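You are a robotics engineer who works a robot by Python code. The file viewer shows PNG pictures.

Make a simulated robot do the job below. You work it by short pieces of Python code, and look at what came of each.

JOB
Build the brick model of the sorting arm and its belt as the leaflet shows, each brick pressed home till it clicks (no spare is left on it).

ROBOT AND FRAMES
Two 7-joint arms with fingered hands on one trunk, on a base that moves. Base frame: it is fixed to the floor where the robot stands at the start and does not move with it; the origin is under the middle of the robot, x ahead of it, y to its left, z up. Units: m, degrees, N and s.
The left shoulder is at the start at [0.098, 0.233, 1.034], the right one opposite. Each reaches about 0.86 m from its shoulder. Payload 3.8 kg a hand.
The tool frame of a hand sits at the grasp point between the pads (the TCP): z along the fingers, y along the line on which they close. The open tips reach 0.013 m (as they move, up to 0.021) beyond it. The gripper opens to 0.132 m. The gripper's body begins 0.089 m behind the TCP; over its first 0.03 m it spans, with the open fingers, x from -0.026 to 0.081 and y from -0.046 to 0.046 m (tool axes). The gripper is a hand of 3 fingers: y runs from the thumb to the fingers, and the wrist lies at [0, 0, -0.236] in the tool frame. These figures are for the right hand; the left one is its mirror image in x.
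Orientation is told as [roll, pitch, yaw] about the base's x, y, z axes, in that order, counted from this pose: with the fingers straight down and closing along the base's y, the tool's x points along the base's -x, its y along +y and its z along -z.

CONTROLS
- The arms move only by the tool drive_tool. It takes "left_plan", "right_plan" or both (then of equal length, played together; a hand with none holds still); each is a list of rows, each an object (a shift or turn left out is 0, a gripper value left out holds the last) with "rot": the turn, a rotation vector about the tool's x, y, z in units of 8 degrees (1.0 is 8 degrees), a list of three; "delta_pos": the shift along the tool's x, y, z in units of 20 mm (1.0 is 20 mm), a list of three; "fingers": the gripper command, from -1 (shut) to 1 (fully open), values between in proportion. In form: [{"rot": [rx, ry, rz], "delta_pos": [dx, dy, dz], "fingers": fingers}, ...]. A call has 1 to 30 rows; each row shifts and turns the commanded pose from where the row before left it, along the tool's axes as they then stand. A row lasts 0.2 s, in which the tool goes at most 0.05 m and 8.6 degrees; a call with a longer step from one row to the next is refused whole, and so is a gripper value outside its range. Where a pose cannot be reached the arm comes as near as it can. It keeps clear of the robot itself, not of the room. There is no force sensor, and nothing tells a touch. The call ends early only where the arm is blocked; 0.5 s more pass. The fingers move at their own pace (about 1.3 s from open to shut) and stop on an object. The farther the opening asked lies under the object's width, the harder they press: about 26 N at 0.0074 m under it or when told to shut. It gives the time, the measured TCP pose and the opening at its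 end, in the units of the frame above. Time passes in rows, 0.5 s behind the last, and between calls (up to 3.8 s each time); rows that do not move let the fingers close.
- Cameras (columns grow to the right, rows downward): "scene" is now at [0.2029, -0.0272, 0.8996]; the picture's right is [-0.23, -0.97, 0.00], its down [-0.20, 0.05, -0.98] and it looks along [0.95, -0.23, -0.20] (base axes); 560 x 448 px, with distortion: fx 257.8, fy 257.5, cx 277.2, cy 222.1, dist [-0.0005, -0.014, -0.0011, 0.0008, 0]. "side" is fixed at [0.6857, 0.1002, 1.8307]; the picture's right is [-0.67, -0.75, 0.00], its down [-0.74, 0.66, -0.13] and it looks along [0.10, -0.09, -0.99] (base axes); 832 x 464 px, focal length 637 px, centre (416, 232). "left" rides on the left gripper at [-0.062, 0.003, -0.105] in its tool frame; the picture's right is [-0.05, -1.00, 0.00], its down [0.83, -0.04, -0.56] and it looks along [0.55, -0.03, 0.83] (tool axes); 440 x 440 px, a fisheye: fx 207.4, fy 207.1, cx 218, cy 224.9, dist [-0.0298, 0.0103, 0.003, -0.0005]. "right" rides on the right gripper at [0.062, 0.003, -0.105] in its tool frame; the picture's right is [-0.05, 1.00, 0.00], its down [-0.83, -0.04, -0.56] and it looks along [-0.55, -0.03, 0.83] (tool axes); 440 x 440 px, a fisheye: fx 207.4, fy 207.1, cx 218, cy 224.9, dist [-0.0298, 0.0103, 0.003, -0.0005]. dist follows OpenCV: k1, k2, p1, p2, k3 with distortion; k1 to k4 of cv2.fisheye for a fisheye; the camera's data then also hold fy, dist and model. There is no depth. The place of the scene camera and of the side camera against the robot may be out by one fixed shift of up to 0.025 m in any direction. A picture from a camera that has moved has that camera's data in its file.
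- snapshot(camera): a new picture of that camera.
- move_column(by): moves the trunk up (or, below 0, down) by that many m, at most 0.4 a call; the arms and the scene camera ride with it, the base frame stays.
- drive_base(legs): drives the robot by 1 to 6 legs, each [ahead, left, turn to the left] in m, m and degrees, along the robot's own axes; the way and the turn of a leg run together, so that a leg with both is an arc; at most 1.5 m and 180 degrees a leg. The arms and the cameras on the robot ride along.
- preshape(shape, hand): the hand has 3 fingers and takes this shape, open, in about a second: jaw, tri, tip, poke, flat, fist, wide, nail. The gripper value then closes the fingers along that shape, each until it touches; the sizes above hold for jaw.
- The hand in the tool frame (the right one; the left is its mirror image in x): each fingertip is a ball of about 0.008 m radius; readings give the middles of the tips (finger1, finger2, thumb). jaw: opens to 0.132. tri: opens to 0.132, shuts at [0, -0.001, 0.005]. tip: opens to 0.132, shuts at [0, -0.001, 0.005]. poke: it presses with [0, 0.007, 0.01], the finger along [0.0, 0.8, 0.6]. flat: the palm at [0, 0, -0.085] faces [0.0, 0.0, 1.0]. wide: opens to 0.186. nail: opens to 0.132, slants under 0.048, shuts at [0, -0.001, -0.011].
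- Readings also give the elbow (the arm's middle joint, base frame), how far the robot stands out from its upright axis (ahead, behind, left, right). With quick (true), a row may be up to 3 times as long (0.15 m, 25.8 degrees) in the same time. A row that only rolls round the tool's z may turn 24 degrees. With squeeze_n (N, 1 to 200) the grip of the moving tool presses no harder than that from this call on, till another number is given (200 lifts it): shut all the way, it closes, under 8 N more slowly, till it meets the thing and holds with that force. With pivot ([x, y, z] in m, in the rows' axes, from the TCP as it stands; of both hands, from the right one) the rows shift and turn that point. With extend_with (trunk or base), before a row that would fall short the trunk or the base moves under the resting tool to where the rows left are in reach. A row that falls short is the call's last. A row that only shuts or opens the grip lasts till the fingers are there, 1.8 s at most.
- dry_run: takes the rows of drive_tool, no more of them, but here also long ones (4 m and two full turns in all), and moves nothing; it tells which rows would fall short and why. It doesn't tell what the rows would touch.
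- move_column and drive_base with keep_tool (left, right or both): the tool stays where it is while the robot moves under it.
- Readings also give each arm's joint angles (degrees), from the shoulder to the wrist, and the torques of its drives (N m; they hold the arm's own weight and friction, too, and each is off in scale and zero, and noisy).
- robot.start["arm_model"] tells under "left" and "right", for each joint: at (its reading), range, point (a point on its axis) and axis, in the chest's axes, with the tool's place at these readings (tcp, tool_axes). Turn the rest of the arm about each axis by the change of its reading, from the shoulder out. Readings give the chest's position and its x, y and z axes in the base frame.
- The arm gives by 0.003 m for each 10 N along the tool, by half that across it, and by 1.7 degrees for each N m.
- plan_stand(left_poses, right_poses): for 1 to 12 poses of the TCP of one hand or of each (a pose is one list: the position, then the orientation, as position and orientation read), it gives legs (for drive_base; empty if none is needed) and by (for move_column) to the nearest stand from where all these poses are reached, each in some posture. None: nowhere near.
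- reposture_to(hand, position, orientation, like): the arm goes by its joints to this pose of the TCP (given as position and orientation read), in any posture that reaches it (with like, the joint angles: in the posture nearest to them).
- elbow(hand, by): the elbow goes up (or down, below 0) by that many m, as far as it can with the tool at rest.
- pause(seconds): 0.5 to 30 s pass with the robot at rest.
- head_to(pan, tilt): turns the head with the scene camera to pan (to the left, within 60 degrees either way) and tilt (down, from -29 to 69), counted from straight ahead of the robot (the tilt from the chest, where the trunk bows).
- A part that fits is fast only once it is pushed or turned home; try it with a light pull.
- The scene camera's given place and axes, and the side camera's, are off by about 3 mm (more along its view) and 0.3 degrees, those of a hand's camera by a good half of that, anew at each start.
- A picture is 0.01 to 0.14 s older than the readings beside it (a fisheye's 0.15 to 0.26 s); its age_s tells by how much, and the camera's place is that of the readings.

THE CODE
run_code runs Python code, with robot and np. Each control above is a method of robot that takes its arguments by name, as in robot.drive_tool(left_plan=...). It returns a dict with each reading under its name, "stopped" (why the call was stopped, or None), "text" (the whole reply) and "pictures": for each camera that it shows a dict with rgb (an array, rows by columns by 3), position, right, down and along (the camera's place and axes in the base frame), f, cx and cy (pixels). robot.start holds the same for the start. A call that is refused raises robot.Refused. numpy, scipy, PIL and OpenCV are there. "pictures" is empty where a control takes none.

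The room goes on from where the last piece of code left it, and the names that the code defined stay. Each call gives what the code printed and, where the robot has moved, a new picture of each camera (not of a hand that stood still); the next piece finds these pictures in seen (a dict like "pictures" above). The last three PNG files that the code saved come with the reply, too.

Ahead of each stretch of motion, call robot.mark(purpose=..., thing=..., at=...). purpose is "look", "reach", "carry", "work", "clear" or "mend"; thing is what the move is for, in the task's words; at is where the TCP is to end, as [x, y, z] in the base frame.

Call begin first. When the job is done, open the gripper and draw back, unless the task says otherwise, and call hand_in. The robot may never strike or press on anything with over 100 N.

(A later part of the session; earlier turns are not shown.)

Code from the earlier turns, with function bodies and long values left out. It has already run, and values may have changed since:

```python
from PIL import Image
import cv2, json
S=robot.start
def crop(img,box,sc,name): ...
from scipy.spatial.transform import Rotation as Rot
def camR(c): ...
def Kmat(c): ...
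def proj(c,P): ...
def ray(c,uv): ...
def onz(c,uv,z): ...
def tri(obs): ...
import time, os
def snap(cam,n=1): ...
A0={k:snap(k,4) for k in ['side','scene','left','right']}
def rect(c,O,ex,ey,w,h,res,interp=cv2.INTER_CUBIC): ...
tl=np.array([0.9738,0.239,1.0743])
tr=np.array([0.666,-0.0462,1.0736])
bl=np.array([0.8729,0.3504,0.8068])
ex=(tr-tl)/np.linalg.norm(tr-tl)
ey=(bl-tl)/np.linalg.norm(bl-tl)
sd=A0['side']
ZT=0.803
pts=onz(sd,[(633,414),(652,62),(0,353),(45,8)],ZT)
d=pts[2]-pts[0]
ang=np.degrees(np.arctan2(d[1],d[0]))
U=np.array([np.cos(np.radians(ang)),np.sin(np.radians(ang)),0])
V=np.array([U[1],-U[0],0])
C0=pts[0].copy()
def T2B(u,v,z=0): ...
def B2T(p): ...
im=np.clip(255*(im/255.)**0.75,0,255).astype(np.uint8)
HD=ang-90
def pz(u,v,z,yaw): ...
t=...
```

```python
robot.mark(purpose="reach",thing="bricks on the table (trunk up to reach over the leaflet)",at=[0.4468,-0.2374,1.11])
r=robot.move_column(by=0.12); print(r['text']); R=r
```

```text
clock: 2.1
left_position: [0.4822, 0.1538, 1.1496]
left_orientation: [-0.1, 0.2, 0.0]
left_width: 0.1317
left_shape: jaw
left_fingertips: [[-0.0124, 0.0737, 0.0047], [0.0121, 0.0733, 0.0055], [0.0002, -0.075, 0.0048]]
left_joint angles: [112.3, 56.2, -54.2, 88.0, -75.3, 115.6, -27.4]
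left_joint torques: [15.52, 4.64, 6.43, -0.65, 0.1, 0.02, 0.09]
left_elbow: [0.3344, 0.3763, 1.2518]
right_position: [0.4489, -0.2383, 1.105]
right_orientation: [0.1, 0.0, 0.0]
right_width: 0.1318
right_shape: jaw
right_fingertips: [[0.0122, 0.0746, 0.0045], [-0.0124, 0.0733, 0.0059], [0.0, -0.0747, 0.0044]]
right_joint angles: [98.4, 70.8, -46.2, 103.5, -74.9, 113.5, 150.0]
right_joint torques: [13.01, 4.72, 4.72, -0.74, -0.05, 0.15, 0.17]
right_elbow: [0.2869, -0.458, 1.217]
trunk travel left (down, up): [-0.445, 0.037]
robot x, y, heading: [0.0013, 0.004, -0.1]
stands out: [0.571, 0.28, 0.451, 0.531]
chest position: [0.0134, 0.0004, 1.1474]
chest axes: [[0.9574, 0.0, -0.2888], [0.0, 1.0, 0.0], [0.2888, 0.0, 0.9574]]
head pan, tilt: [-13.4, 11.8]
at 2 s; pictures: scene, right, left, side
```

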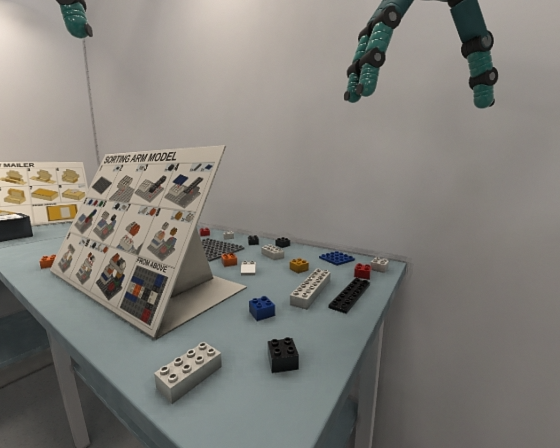

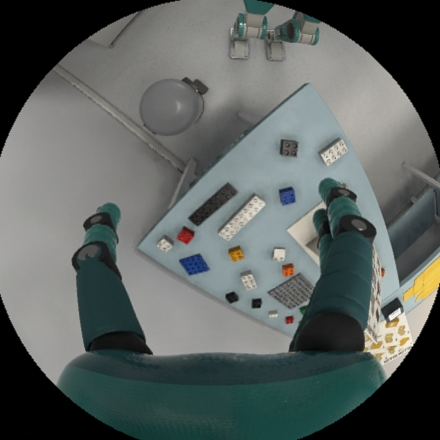

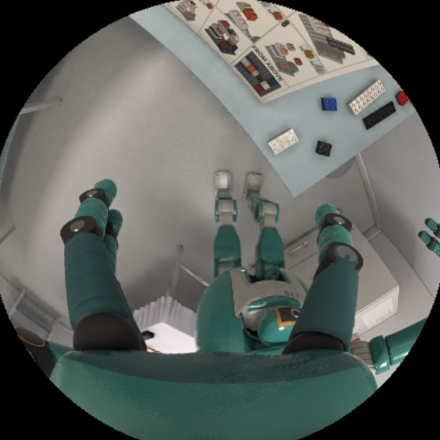

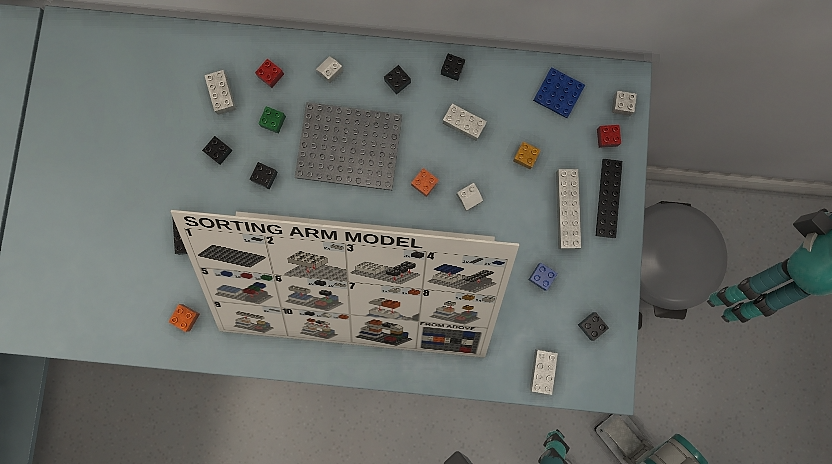

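```python
A1={k:snap(k,2) for k in ['side','scene','left','right']}
print(A1['scene']['position'],A1['scene']['along'])
print('Rknee',tri([(A1['left'],(267,212)),(A1['right'],(253,27))]))
print('Lknee',tri([(A1['left'],(227,210)),(A1['right'],(301,32))]))
# points on front plane of table v=0.0..0.04
def onv(c,uv,v):
    d=ray(c,uv); p=B2T(c['position']); dv=d@V; t=(v-p[1])/dv
    return B2T(c['position']+d*t[:,None])
for v in [0,0.03,0.06]:
    print(v,onv(A0['scene'],[(262,327),(262,362),(70,328),(160,400),(240,447),(78,417),(35,243),(264,400),(293,400)],v))
crop(A0['scene']['rgb'],(0,180,420,448),3,'a.png')
crop(A1['left']['rgb'],(160,160,340,360),5,'b.png')
```

```text
[ 0.2205 -0.0272  1.0375] [ 0.9522 -0.2266 -0.2049]
Rknee (array([ 0.0764, -0.0948,  0.4325]), [array([-0.4,  0.9]), array([-0.4,  1. ])])
Lknee (array([0.0673, 0.0925, 0.4179]), [array([-0.3,  0.8]), array([-0.4,  0.8])])
0 [[-0.0005 -0.      0.8039]
 [-0.0001  0.      0.7787]
 [ 0.3678 -0.      0.6621]
 [ 0.1297  0.      0.6722]
 [ 0.0224 -0.      0.6922]
 [ 0.4336 -0.      0.4488]
 [ 0.466   0.      0.7805]
 [-0.0013 -0.      0.75  ]
 [-0.0232 -0.      0.7629]]
0.03 [[ 0.0225  0.03    0.7785]
 [ 0.023   0.03    0.7465]
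 [ 0.4887  0.03    0.599 ]
 [ 0.1874  0.03    0.6117]
 [ 0.0514  0.03    0.6372]
 [ 0.572   0.03    0.329 ]
 [ 0.613   0.03    0.7489]
 [ 0.0216  0.03    0.7102]
 [-0.0062  0.03    0.7265]]
0.06 [[0.0455 0.06   0.753 ]
 [0.0461 0.06   0.7144]
 [0.6096 0.06   0.5359]
 [0.245  0.06   0.5513]
 [0.0805 0.06   0.5821]
 [0.7104 0.06   0.2092]
 [0.7599 0.06   0.7172]
 [0.0444 0.06   0.6705]
 [0.0108 0.06   0.6902]]
at 2 s; pictures: a.png, b.png
```

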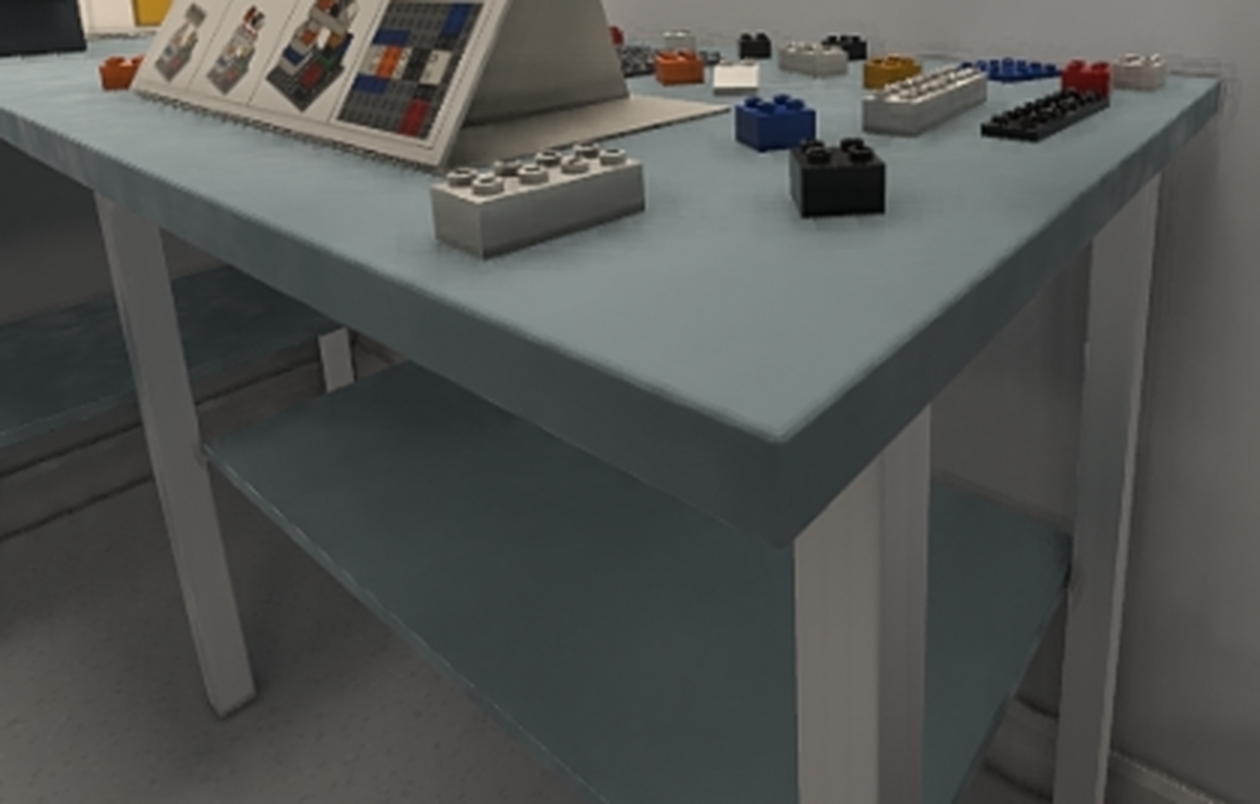

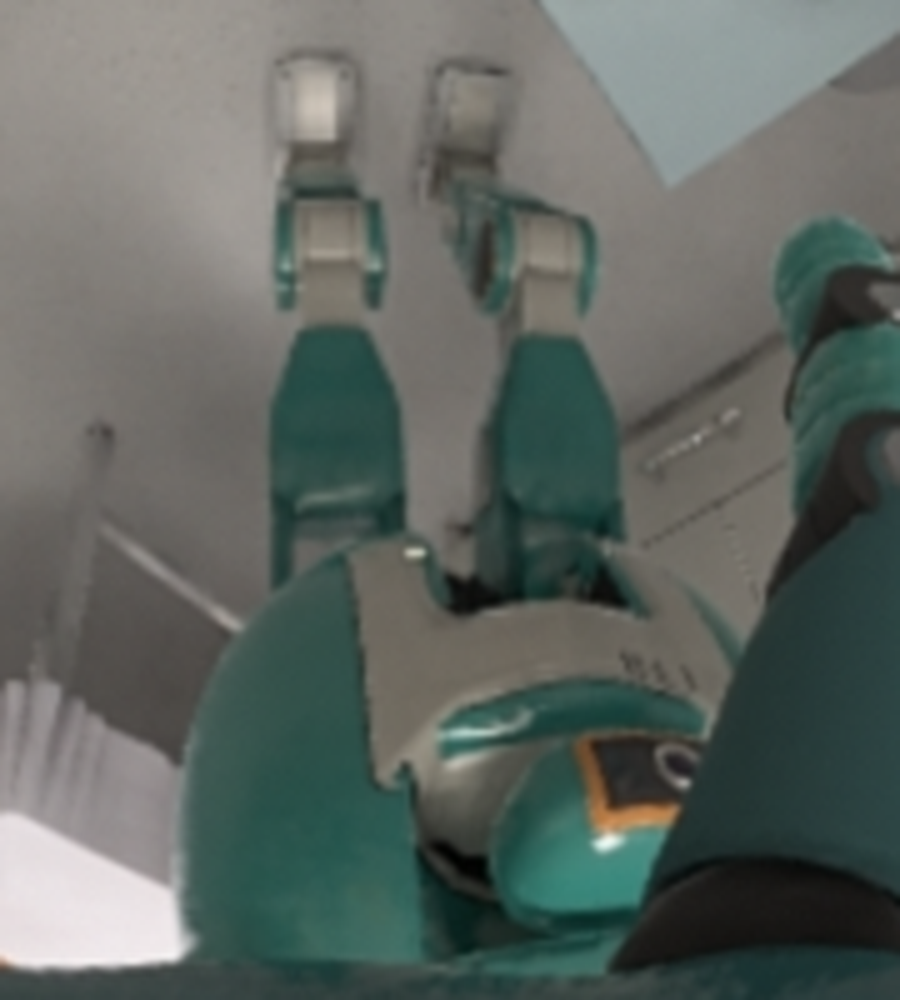

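```python
AM=S['arm_model']
def fk_chest(hand,q):
    m=AM[hand]; Rm=np.eye(3); t=np.zeros(3); pts=[];axs=[]
    for i in range(7):
        p=Rm@np.array(m['point'][i])+t; a=Rm@np.array(m['axis'][i]); a/=np.linalg.norm(a)
        pts.append(p);axs.append(a)
        dR=Rot.from_rotvec(a*np.radians(q[i]-m['at'][i])).as_matrix()
        Rm=dR@Rm; t=dR@(t-p)+p
    return Rm@np.array(m['tcp'])+t, Rm@np.array(m['tool_axes']).T, np.array(pts), np.array(axs)
def chest_of(r): return np.array(r['chest position']), np.array(r['chest axes']).T
def fk(hand,q,ch):
    p,Rm,pts,axs=fk_chest(hand,q); return ch[1]@p+ch[0], ch[1]@Rm, pts@ch[1].T+ch[0], axs@ch[1].T
R0=np.diag([-1.,1,-1])
def ori2R(o): return Rot.from_euler('xyz',o,degrees=True).as_matrix()@R0
def R2ori(M): return Rot.from_matrix(M@R0).as_euler('xyz',degrees=True)
for h in ['left','right']:
    p,M,pts,_=fk(h,R[h+'_joint angles'],chest_of(R)); print(p,R[h+'_position'],R2ori(M),pts[3],R[h+'_elbow'])
def chest_at(u,v,hd=None,ref=R):
    hd=HD if hd is None else hd
    x,y,h0=ref['robot x, y, heading']; c,Mc=chest_of(ref)
    Rz=Rot.from_euler('z',hd-h0,degrees=True).as_matrix()
    return T2B(u,v,0)+Rz@(c-np.array([x,y,0])), Rz@Mc
def ik(hand,p,M,q0,ch,elz=None,w=0.002,iters=60):
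    q=np.array(q0,float); rg=np.array(AM[hand]['range'])
    for it in range(iters):
        pp,MM,pts,axs=fk(hand,q,ch)
        e=np.r_[p-pp,0.3*Rot.from_matrix(M@MM.T).as_rotvec()]
        J=np.r_[np.cross(axs,pp-pts).T,0.3*axs.T]
        if elz is not None:
            Je=np.cross(axs,pts[3]-pts)[:,2]; Je[3:]=0
            J=np.r_[J,0.1*Je[None]]; e=np.r_[e,0.1*(elz-pts[3,2])]
        dq=np.linalg.solve(J.T@J+1e-4*np.eye(7),J.T@e); dq=np.degrees(dq); s=max(1,np.abs(dq).max()/15)
        q=np.clip(q+dq/s,rg[:,0],rg[:,1])
        if np.abs(dq).max()<0.02: break
    pp,MM,pts,axs=fk(hand,q,ch)
    return q,np.linalg.norm(p-pp),np.degrees(np.linalg.norm(Rot.from_matrix(M@MM.T).as_rotvec())),pts
LEAF=np.array([T2B(u,0.0665+s*0.15,0.807+s*0.267) for u in np.linspace(0.239,0.66,43) for s in np.linspace(0.4,1,10)])
def segd(a,b,P):
    t=np.clip((P-a)@(b-a)/((b-a)@(b-a)),0,1); return np.linalg.norm(P-a-t[:,None]*(b-a),axis=1).min()
def clear(pts,tcp):
    return np.array([segd(pts[1],pts[3],LEAF),segd(pts[3],pts[5],LEAF),segd(pts[5],tcp,LEAF)])
for ub in [0.38,0.42,0.46]:
  ch=chest_at(ub,-0.09)
  for h in ['right','left']:
    for (u,v) in [(0.535,0.365),(0.44,0.33),(0.44,0.425)]:
        out=[]
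        for elz in [1.05,1.1,1.15,1.2,1.25]:
            p=T2B(u,v,0.825); q,e,eo,pts=ik(h,p,ori2R([0,0,HD+(60 if h=='right' else 0)]),R[h+'_joint angles'],ch,elz)
            out.append('%.2f:%s e%.0f'%(pts[3,2],np.round(clear(pts,p)[:2]*1000).astype(int),e*1000))
        print(ub,h,u,v,out,np.round(q))
```

```text
[0.4823 0.1543 1.15  ] [0.4822, 0.1538, 1.1496] [0.0302 0.2667 0.01  ] [0.3353 0.3765 1.2519] [0.3344, 0.3763, 1.2518]
[ 0.4479 -0.2369  1.1048] [0.4489, -0.2383, 1.105] [ 0.1662 -0.0455 -0.0612] [ 0.288  -0.4564  1.2147] [0.2869, -0.458, 1.217]
0.38 right 0.535 0.365 ['1.05:[10 40] e0', '1.10:[35 55] e0', '1.15:[78 90] e0', '1.20:[121 106] e0', '1.24:[162  97] e4'] [ 138.  -12. -147.   59.   -3.   49.   76.]
0.38 right 0.44 0.33 ['1.05:[94 76] e0', '1.10:[101  84] e0', '1.15:[116  99] e0', '1.20:[136 105] e0', '1.25:[162 105] e0'] [ 127.   18. -118.   90.  -64.   48.  112.]
0.38 right 0.44 0.425 ['1.05:[62 78] e0', '1.10:[76 91] e0', '1.15:[ 98 111] e0', '1.20:[124 135] e0', '1.25:[160 139] e2'] [ 133.    2. -147.   64.  -12.   46.   69.]
0.38 left 0.535 0.365 ['1.05:[106  68] e0', '1.10:[114  74] e0', '1.15:[125  87] e0', '1.20:[141 105] e0', '1.25:[163 121] e0'] [ 119.   53. -121.  107.  -79.   50.  -22.]
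0.38 left 0.44 0.33 ['1.05:[49 55] e0', '1.10:[60 64] e0', '1.15:[86 88] e0', '1.20:[119 101] e0', '1.25:[154 105] e0'] [ 121.   40. -117.  108.  -80.   50.   -7.]
0.38 left 0.44 0.425 ['1.05:[19 60] e0', '1.10:[41 73] e0', '1.15:[ 78 103] e0', '1.20:[117 137] e0', '1.25:[154 157] e0'] [ 123.   32. -126.   84.  -57.   48.  -33.]
0.42 right 0.535 0.365 ['1.05:[ 7 54] e0', '1.10:[37 67] e0', '1.15:[78 99] e0', '1.20:[119 116] e0', '1.25:[163 115] e0'] [ 133.    2. -132.   70.  -32.   46.   90.]
0.42 right 0.44 0.33 ['1.05:[86 75] e0', '1.10:[93 83] e0', '1.15:[109  98] e0', '1.20:[131 105] e0', '1.25:[158 106] e0'] [ 124.   26. -117.   97.  -71.   49.  114.]
0.42 right 0.44 0.425 ['1.05:[57 81] e0', '1.10:[71 93] e0', '1.15:[ 94 114] e0', '1.20:[122 139] e0', '1.25:[156 152] e0'] [ 129.   15. -134.   72.  -38.   46.   81.]
0.42 left 0.535 0.365 ['1.05:[115  81] e0', '1.10:[122  86] e0', '1.15:[132  97] e0', '1.20:[146 112] e0', '1.25:[165 125] e0'] [ 120.   47. -120.  104.  -78.   49.  -19.]
0.42 left 0.44 0.33 ['1.05:[57 65] e0', '1.10:[67 73] e0', '1.15:[90 94] e0', '1.20:[120 104] e0', '1.25:[154 106] e0'] [ 122.   34. -117.  103.  -77.   49.   -6.]
0.42 left 0.44 0.425 ['1.05:[28 68] e0', '1.10:[48 80] e0', '1.15:[ 81 108] e0', '1.20:[117 139] e0', '1.25:[154 156] e0'] [ 125.   25. -128.   79.  -51.   47.  -34.]
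0.46 right 0.535 0.365 ['1.05:[ 6 60] e0', '1.10:[38 73] e0', '1.15:[ 78 104] e0', '1.20:[117 121] e0', '1.25:[157 124] e0'] [ 129.   13. -124.   79.  -50.   47.   99.]
0.46 right 0.44 0.33 ['1.05:[77 70] e0', '1.10:[84 78] e0', '1.15:[102  96] e0', '1.20:[126 104] e0', '1.25:[155 106] e0'] [ 123.   33. -117.  102.  -76.   49.  114.]
0.46 right 0.44 0.425 ['1.05:[49 79] e0', '1.10:[63 90] e0', '1.15:[ 89 112] e0', '1.20:[119 140] e0', '1.25:[154 156] e0'] [ 126.   24. -129.   78.  -50.   47.   86.]
0.46 left 0.535 0.365 ['1.05:[126  91] e0', '1.10:[132  96] e0', '1.15:[141 106] e0', '1.20:[153 118] e0', '1.25:[169 128] e0'] [ 121.   41. -119.  101.  -75.   49.  -16.]
0.46 left 0.44 0.33 ['1.05:[66 70] e0', '1.10:[75 79] e0', '1.15:[96 98] e0', '1.20:[123 105] e0', '1.25:[155 106] e0'] [ 124.   27. -117.   97.  -72.   49.   -6.]
0.46 left 0.44 0.425 ['1.05:[37 71] e0', '1.10:[55 84] e0', '1.15:[ 84 110] e0', '1.20:[118 139] e0', '1.25:[156 152] e0'] [ 128.   16. -133.   73.  -40.   46.  -38.]
at 2 s; pictures: none, as the robot has not moved
```

```python
im=rect(A1['left'],T2B(1.6,0.7,0),-U,-V,3.0,2.4,0.003)
im=np.ascontiguousarray(im)
def px(u,v): return (int((1.6-u)/0.003),int((0.7-v)/0.003))
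cv2.rectangle(im,px(1.0,0.58),px(0,0),(255,0,0),1)
for p in [(-.217,-.27),(.43,-.27),(.43,-.09)]: cv2.circle(im,px(*p),100,(255,255,0),1)
Image.fromarray(im).save('a.png')
```

```text
at 2 s; pictures: a.png
```

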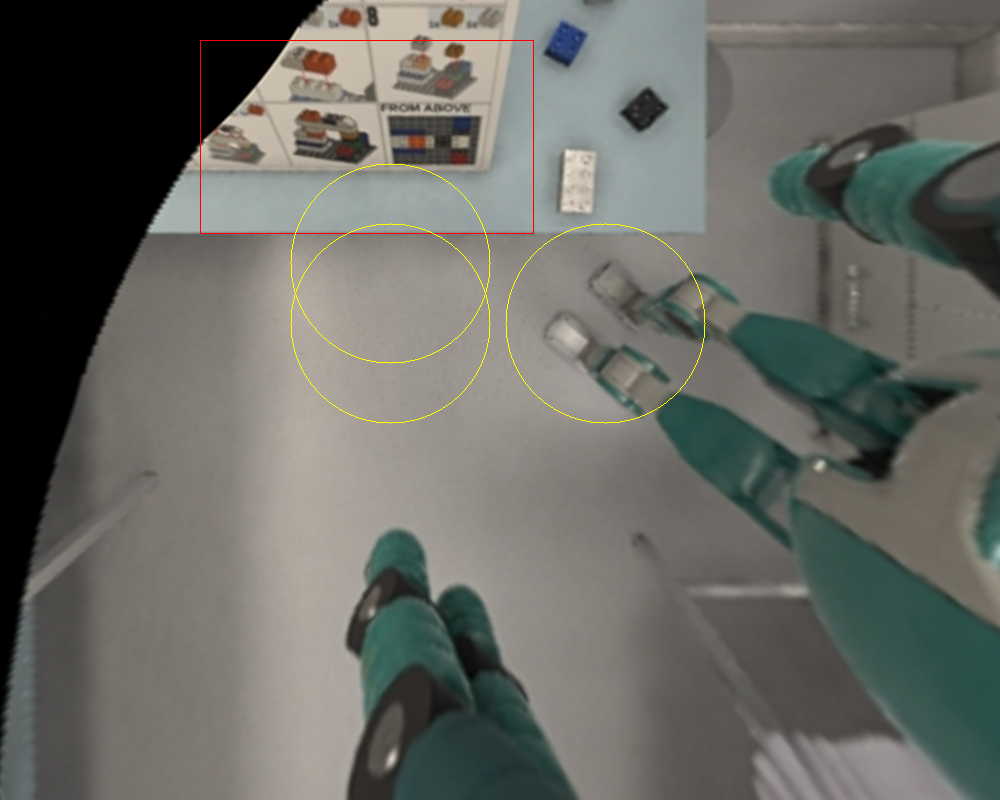

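```python
def leg_to(u,v,hd,ref):
    x,y,h=ref['robot x, y, heading']; d=T2B(u,v)[:2]-[x,y]; th=np.radians(hd-h)
    a=np.arctan2(d[1],d[0])-np.radians(h)-th/2; m=np.linalg.norm(d)*((th/2)/np.sin(th/2) if abs(th)>1e-6 else 1)
    return [float(m*np.cos(a)),float(m*np.sin(a)),float(hd-h)]
lg=leg_to(0.43,-0.28,HD,R); print(lg)
robot.mark(purpose="look",thing="leaflet",at=[float(x) for x in T2B(0.19,0.17,1.105)])
R=robot.drive_base(legs=[lg]); print(R['text'])
x,y,h=R['robot x, y, heading']; print(B2T([x,y,0]),h-HD)
R=robot.head_to(pan=0,tilt=28); print(R['head pan, tilt'])
```

```text
[0.257384516625586, 0.6099737669985608, -47.00391943006089]
clock: 8.1
left_position: [0.905, 0.1967, 1.1509]
left_orientation: [0.0, 0.0, -46.6]
left_width: 0.1317
left_shape: jaw
left_fingertips: [[-0.0124, 0.0737, 0.0047], [0.0121, 0.0733, 0.0055], [0.0002, -0.075, 0.0048]]
left_joint angles: [112.4, 56.2, -54.2, 88.1, -75.3, 115.6, -27.4]
left_joint torques: [15.65, 4.03, 5.96, -0.76, -0.02, -0.04, 0.06]
left_elbow: [0.9681, 0.4556, 1.2511]
right_position: [0.5966, -0.0474, 1.1062]
right_orientation: [0.1, -0.2, -46.7]
right_width: 0.1318
right_shape: jaw
right_fingertips: [[0.0122, 0.0746, 0.0045], [-0.0124, 0.0733, 0.0059], [0.0, -0.0747, 0.0044]]
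right_joint angles: [98.5, 70.9, -46.1, 103.6, -74.9, 113.6, 150.0]
right_joint torques: [12.79, 3.96, 4.78, -0.78, -0.09, 0.0, 0.08]
right_elbow: [0.3273, -0.0841, 1.2173]
trunk travel left (down, up): [-0.443, 0.039]
robot x, y, heading: [0.4654, 0.4402, -46.7]
stands out: [0.57, 0.28, 0.451, 0.531]
chest position: [0.4724, 0.4303, 1.1464]
chest axes: [[0.6575, -0.6962, -0.2882], [0.7271, 0.6866, 0.0002], [0.1977, -0.2096, 0.9576]]
head pan, tilt: [-13.4, 11.8]
[ 0.4233 -0.2766  0.    ] 0.4039194300608884
[-0.1, 28.0]
at 9 s; pictures: scene, right, left, side
```

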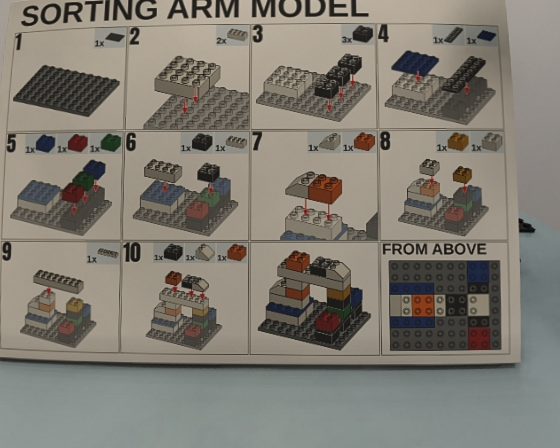

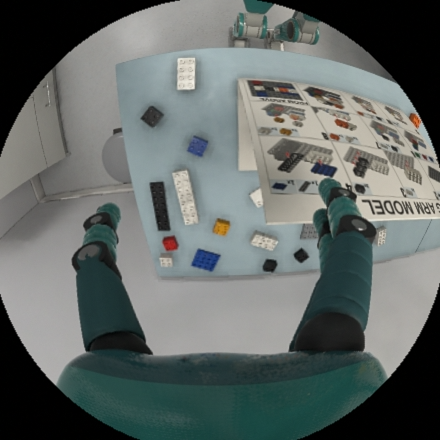

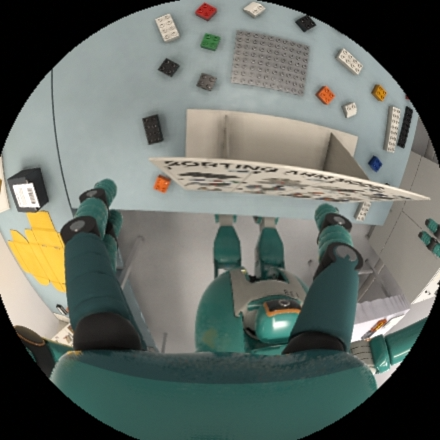

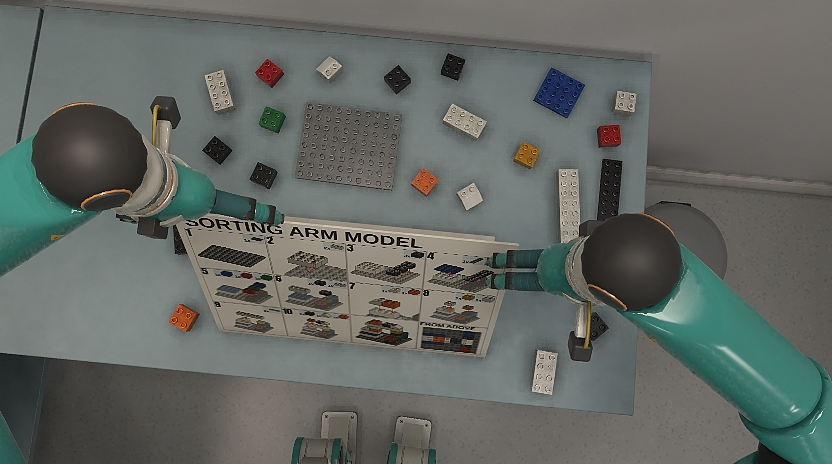

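```python
A2={k:snap(k,6) for k in ['side','scene','left','right']}
g=A2['scene']['rgb']; g=np.clip(255*(g/200.)**0.7,0,255).astype(np.uint8)
crop(g,(122,20,382,132),6,'a.png')
crop(g,(375,20,515,242),6,'b.png')
crop(g,(0,128,382,245),4,'c.png')
```

```text
at 9 s; pictures: a.png, b.png, c.png
```

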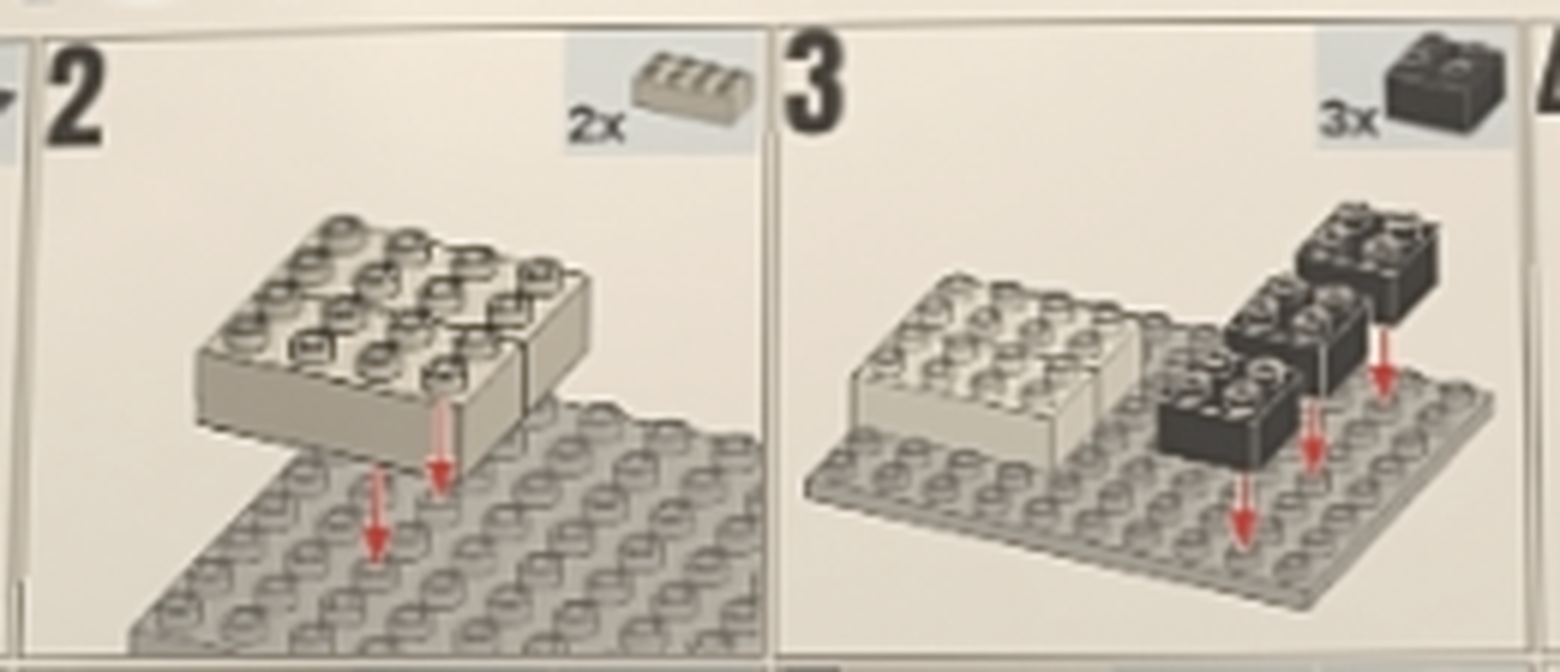

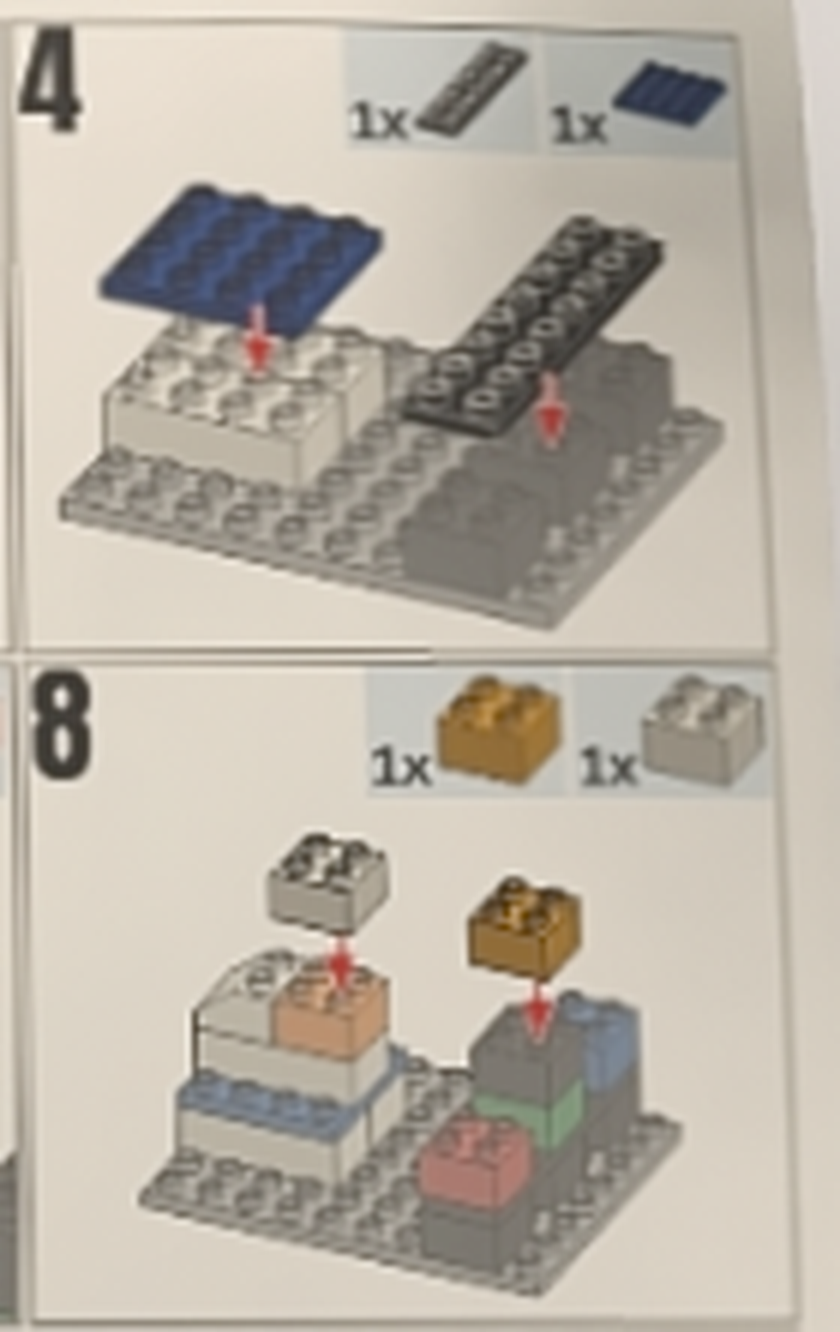

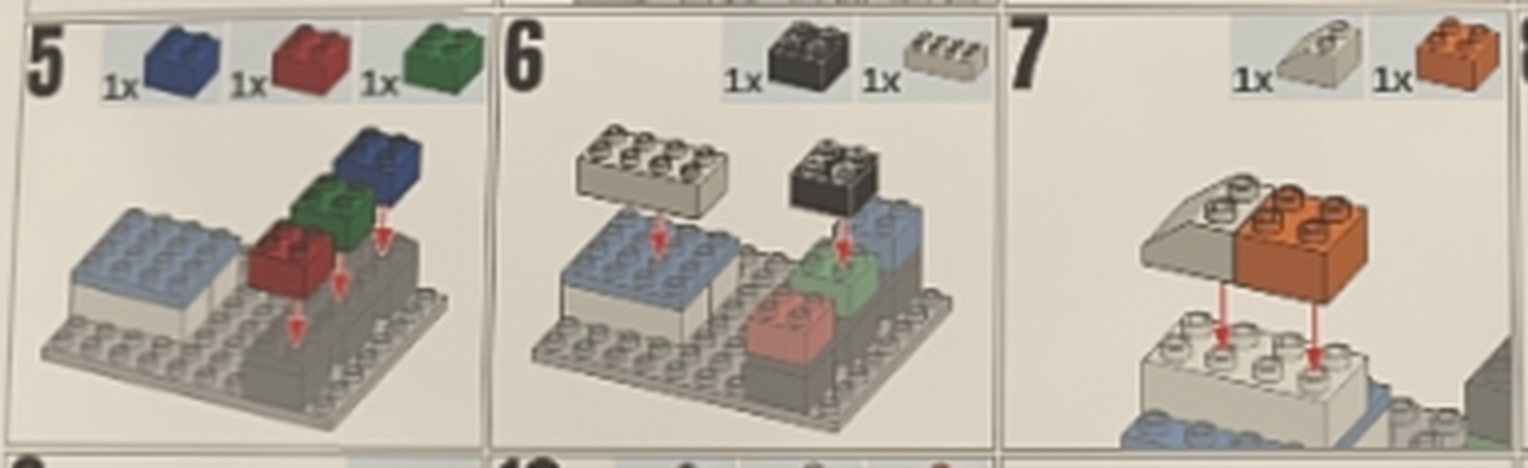

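```python
crop(g,(0,240,252,358),6,'a.png')
crop(g,(250,240,512,358),6,'b.png')
crop(A2['left']['rgb'],(130,0,420,200),5,'c.png')
```

```text
at 9 s; pictures: a.png, b.png, c.png
```

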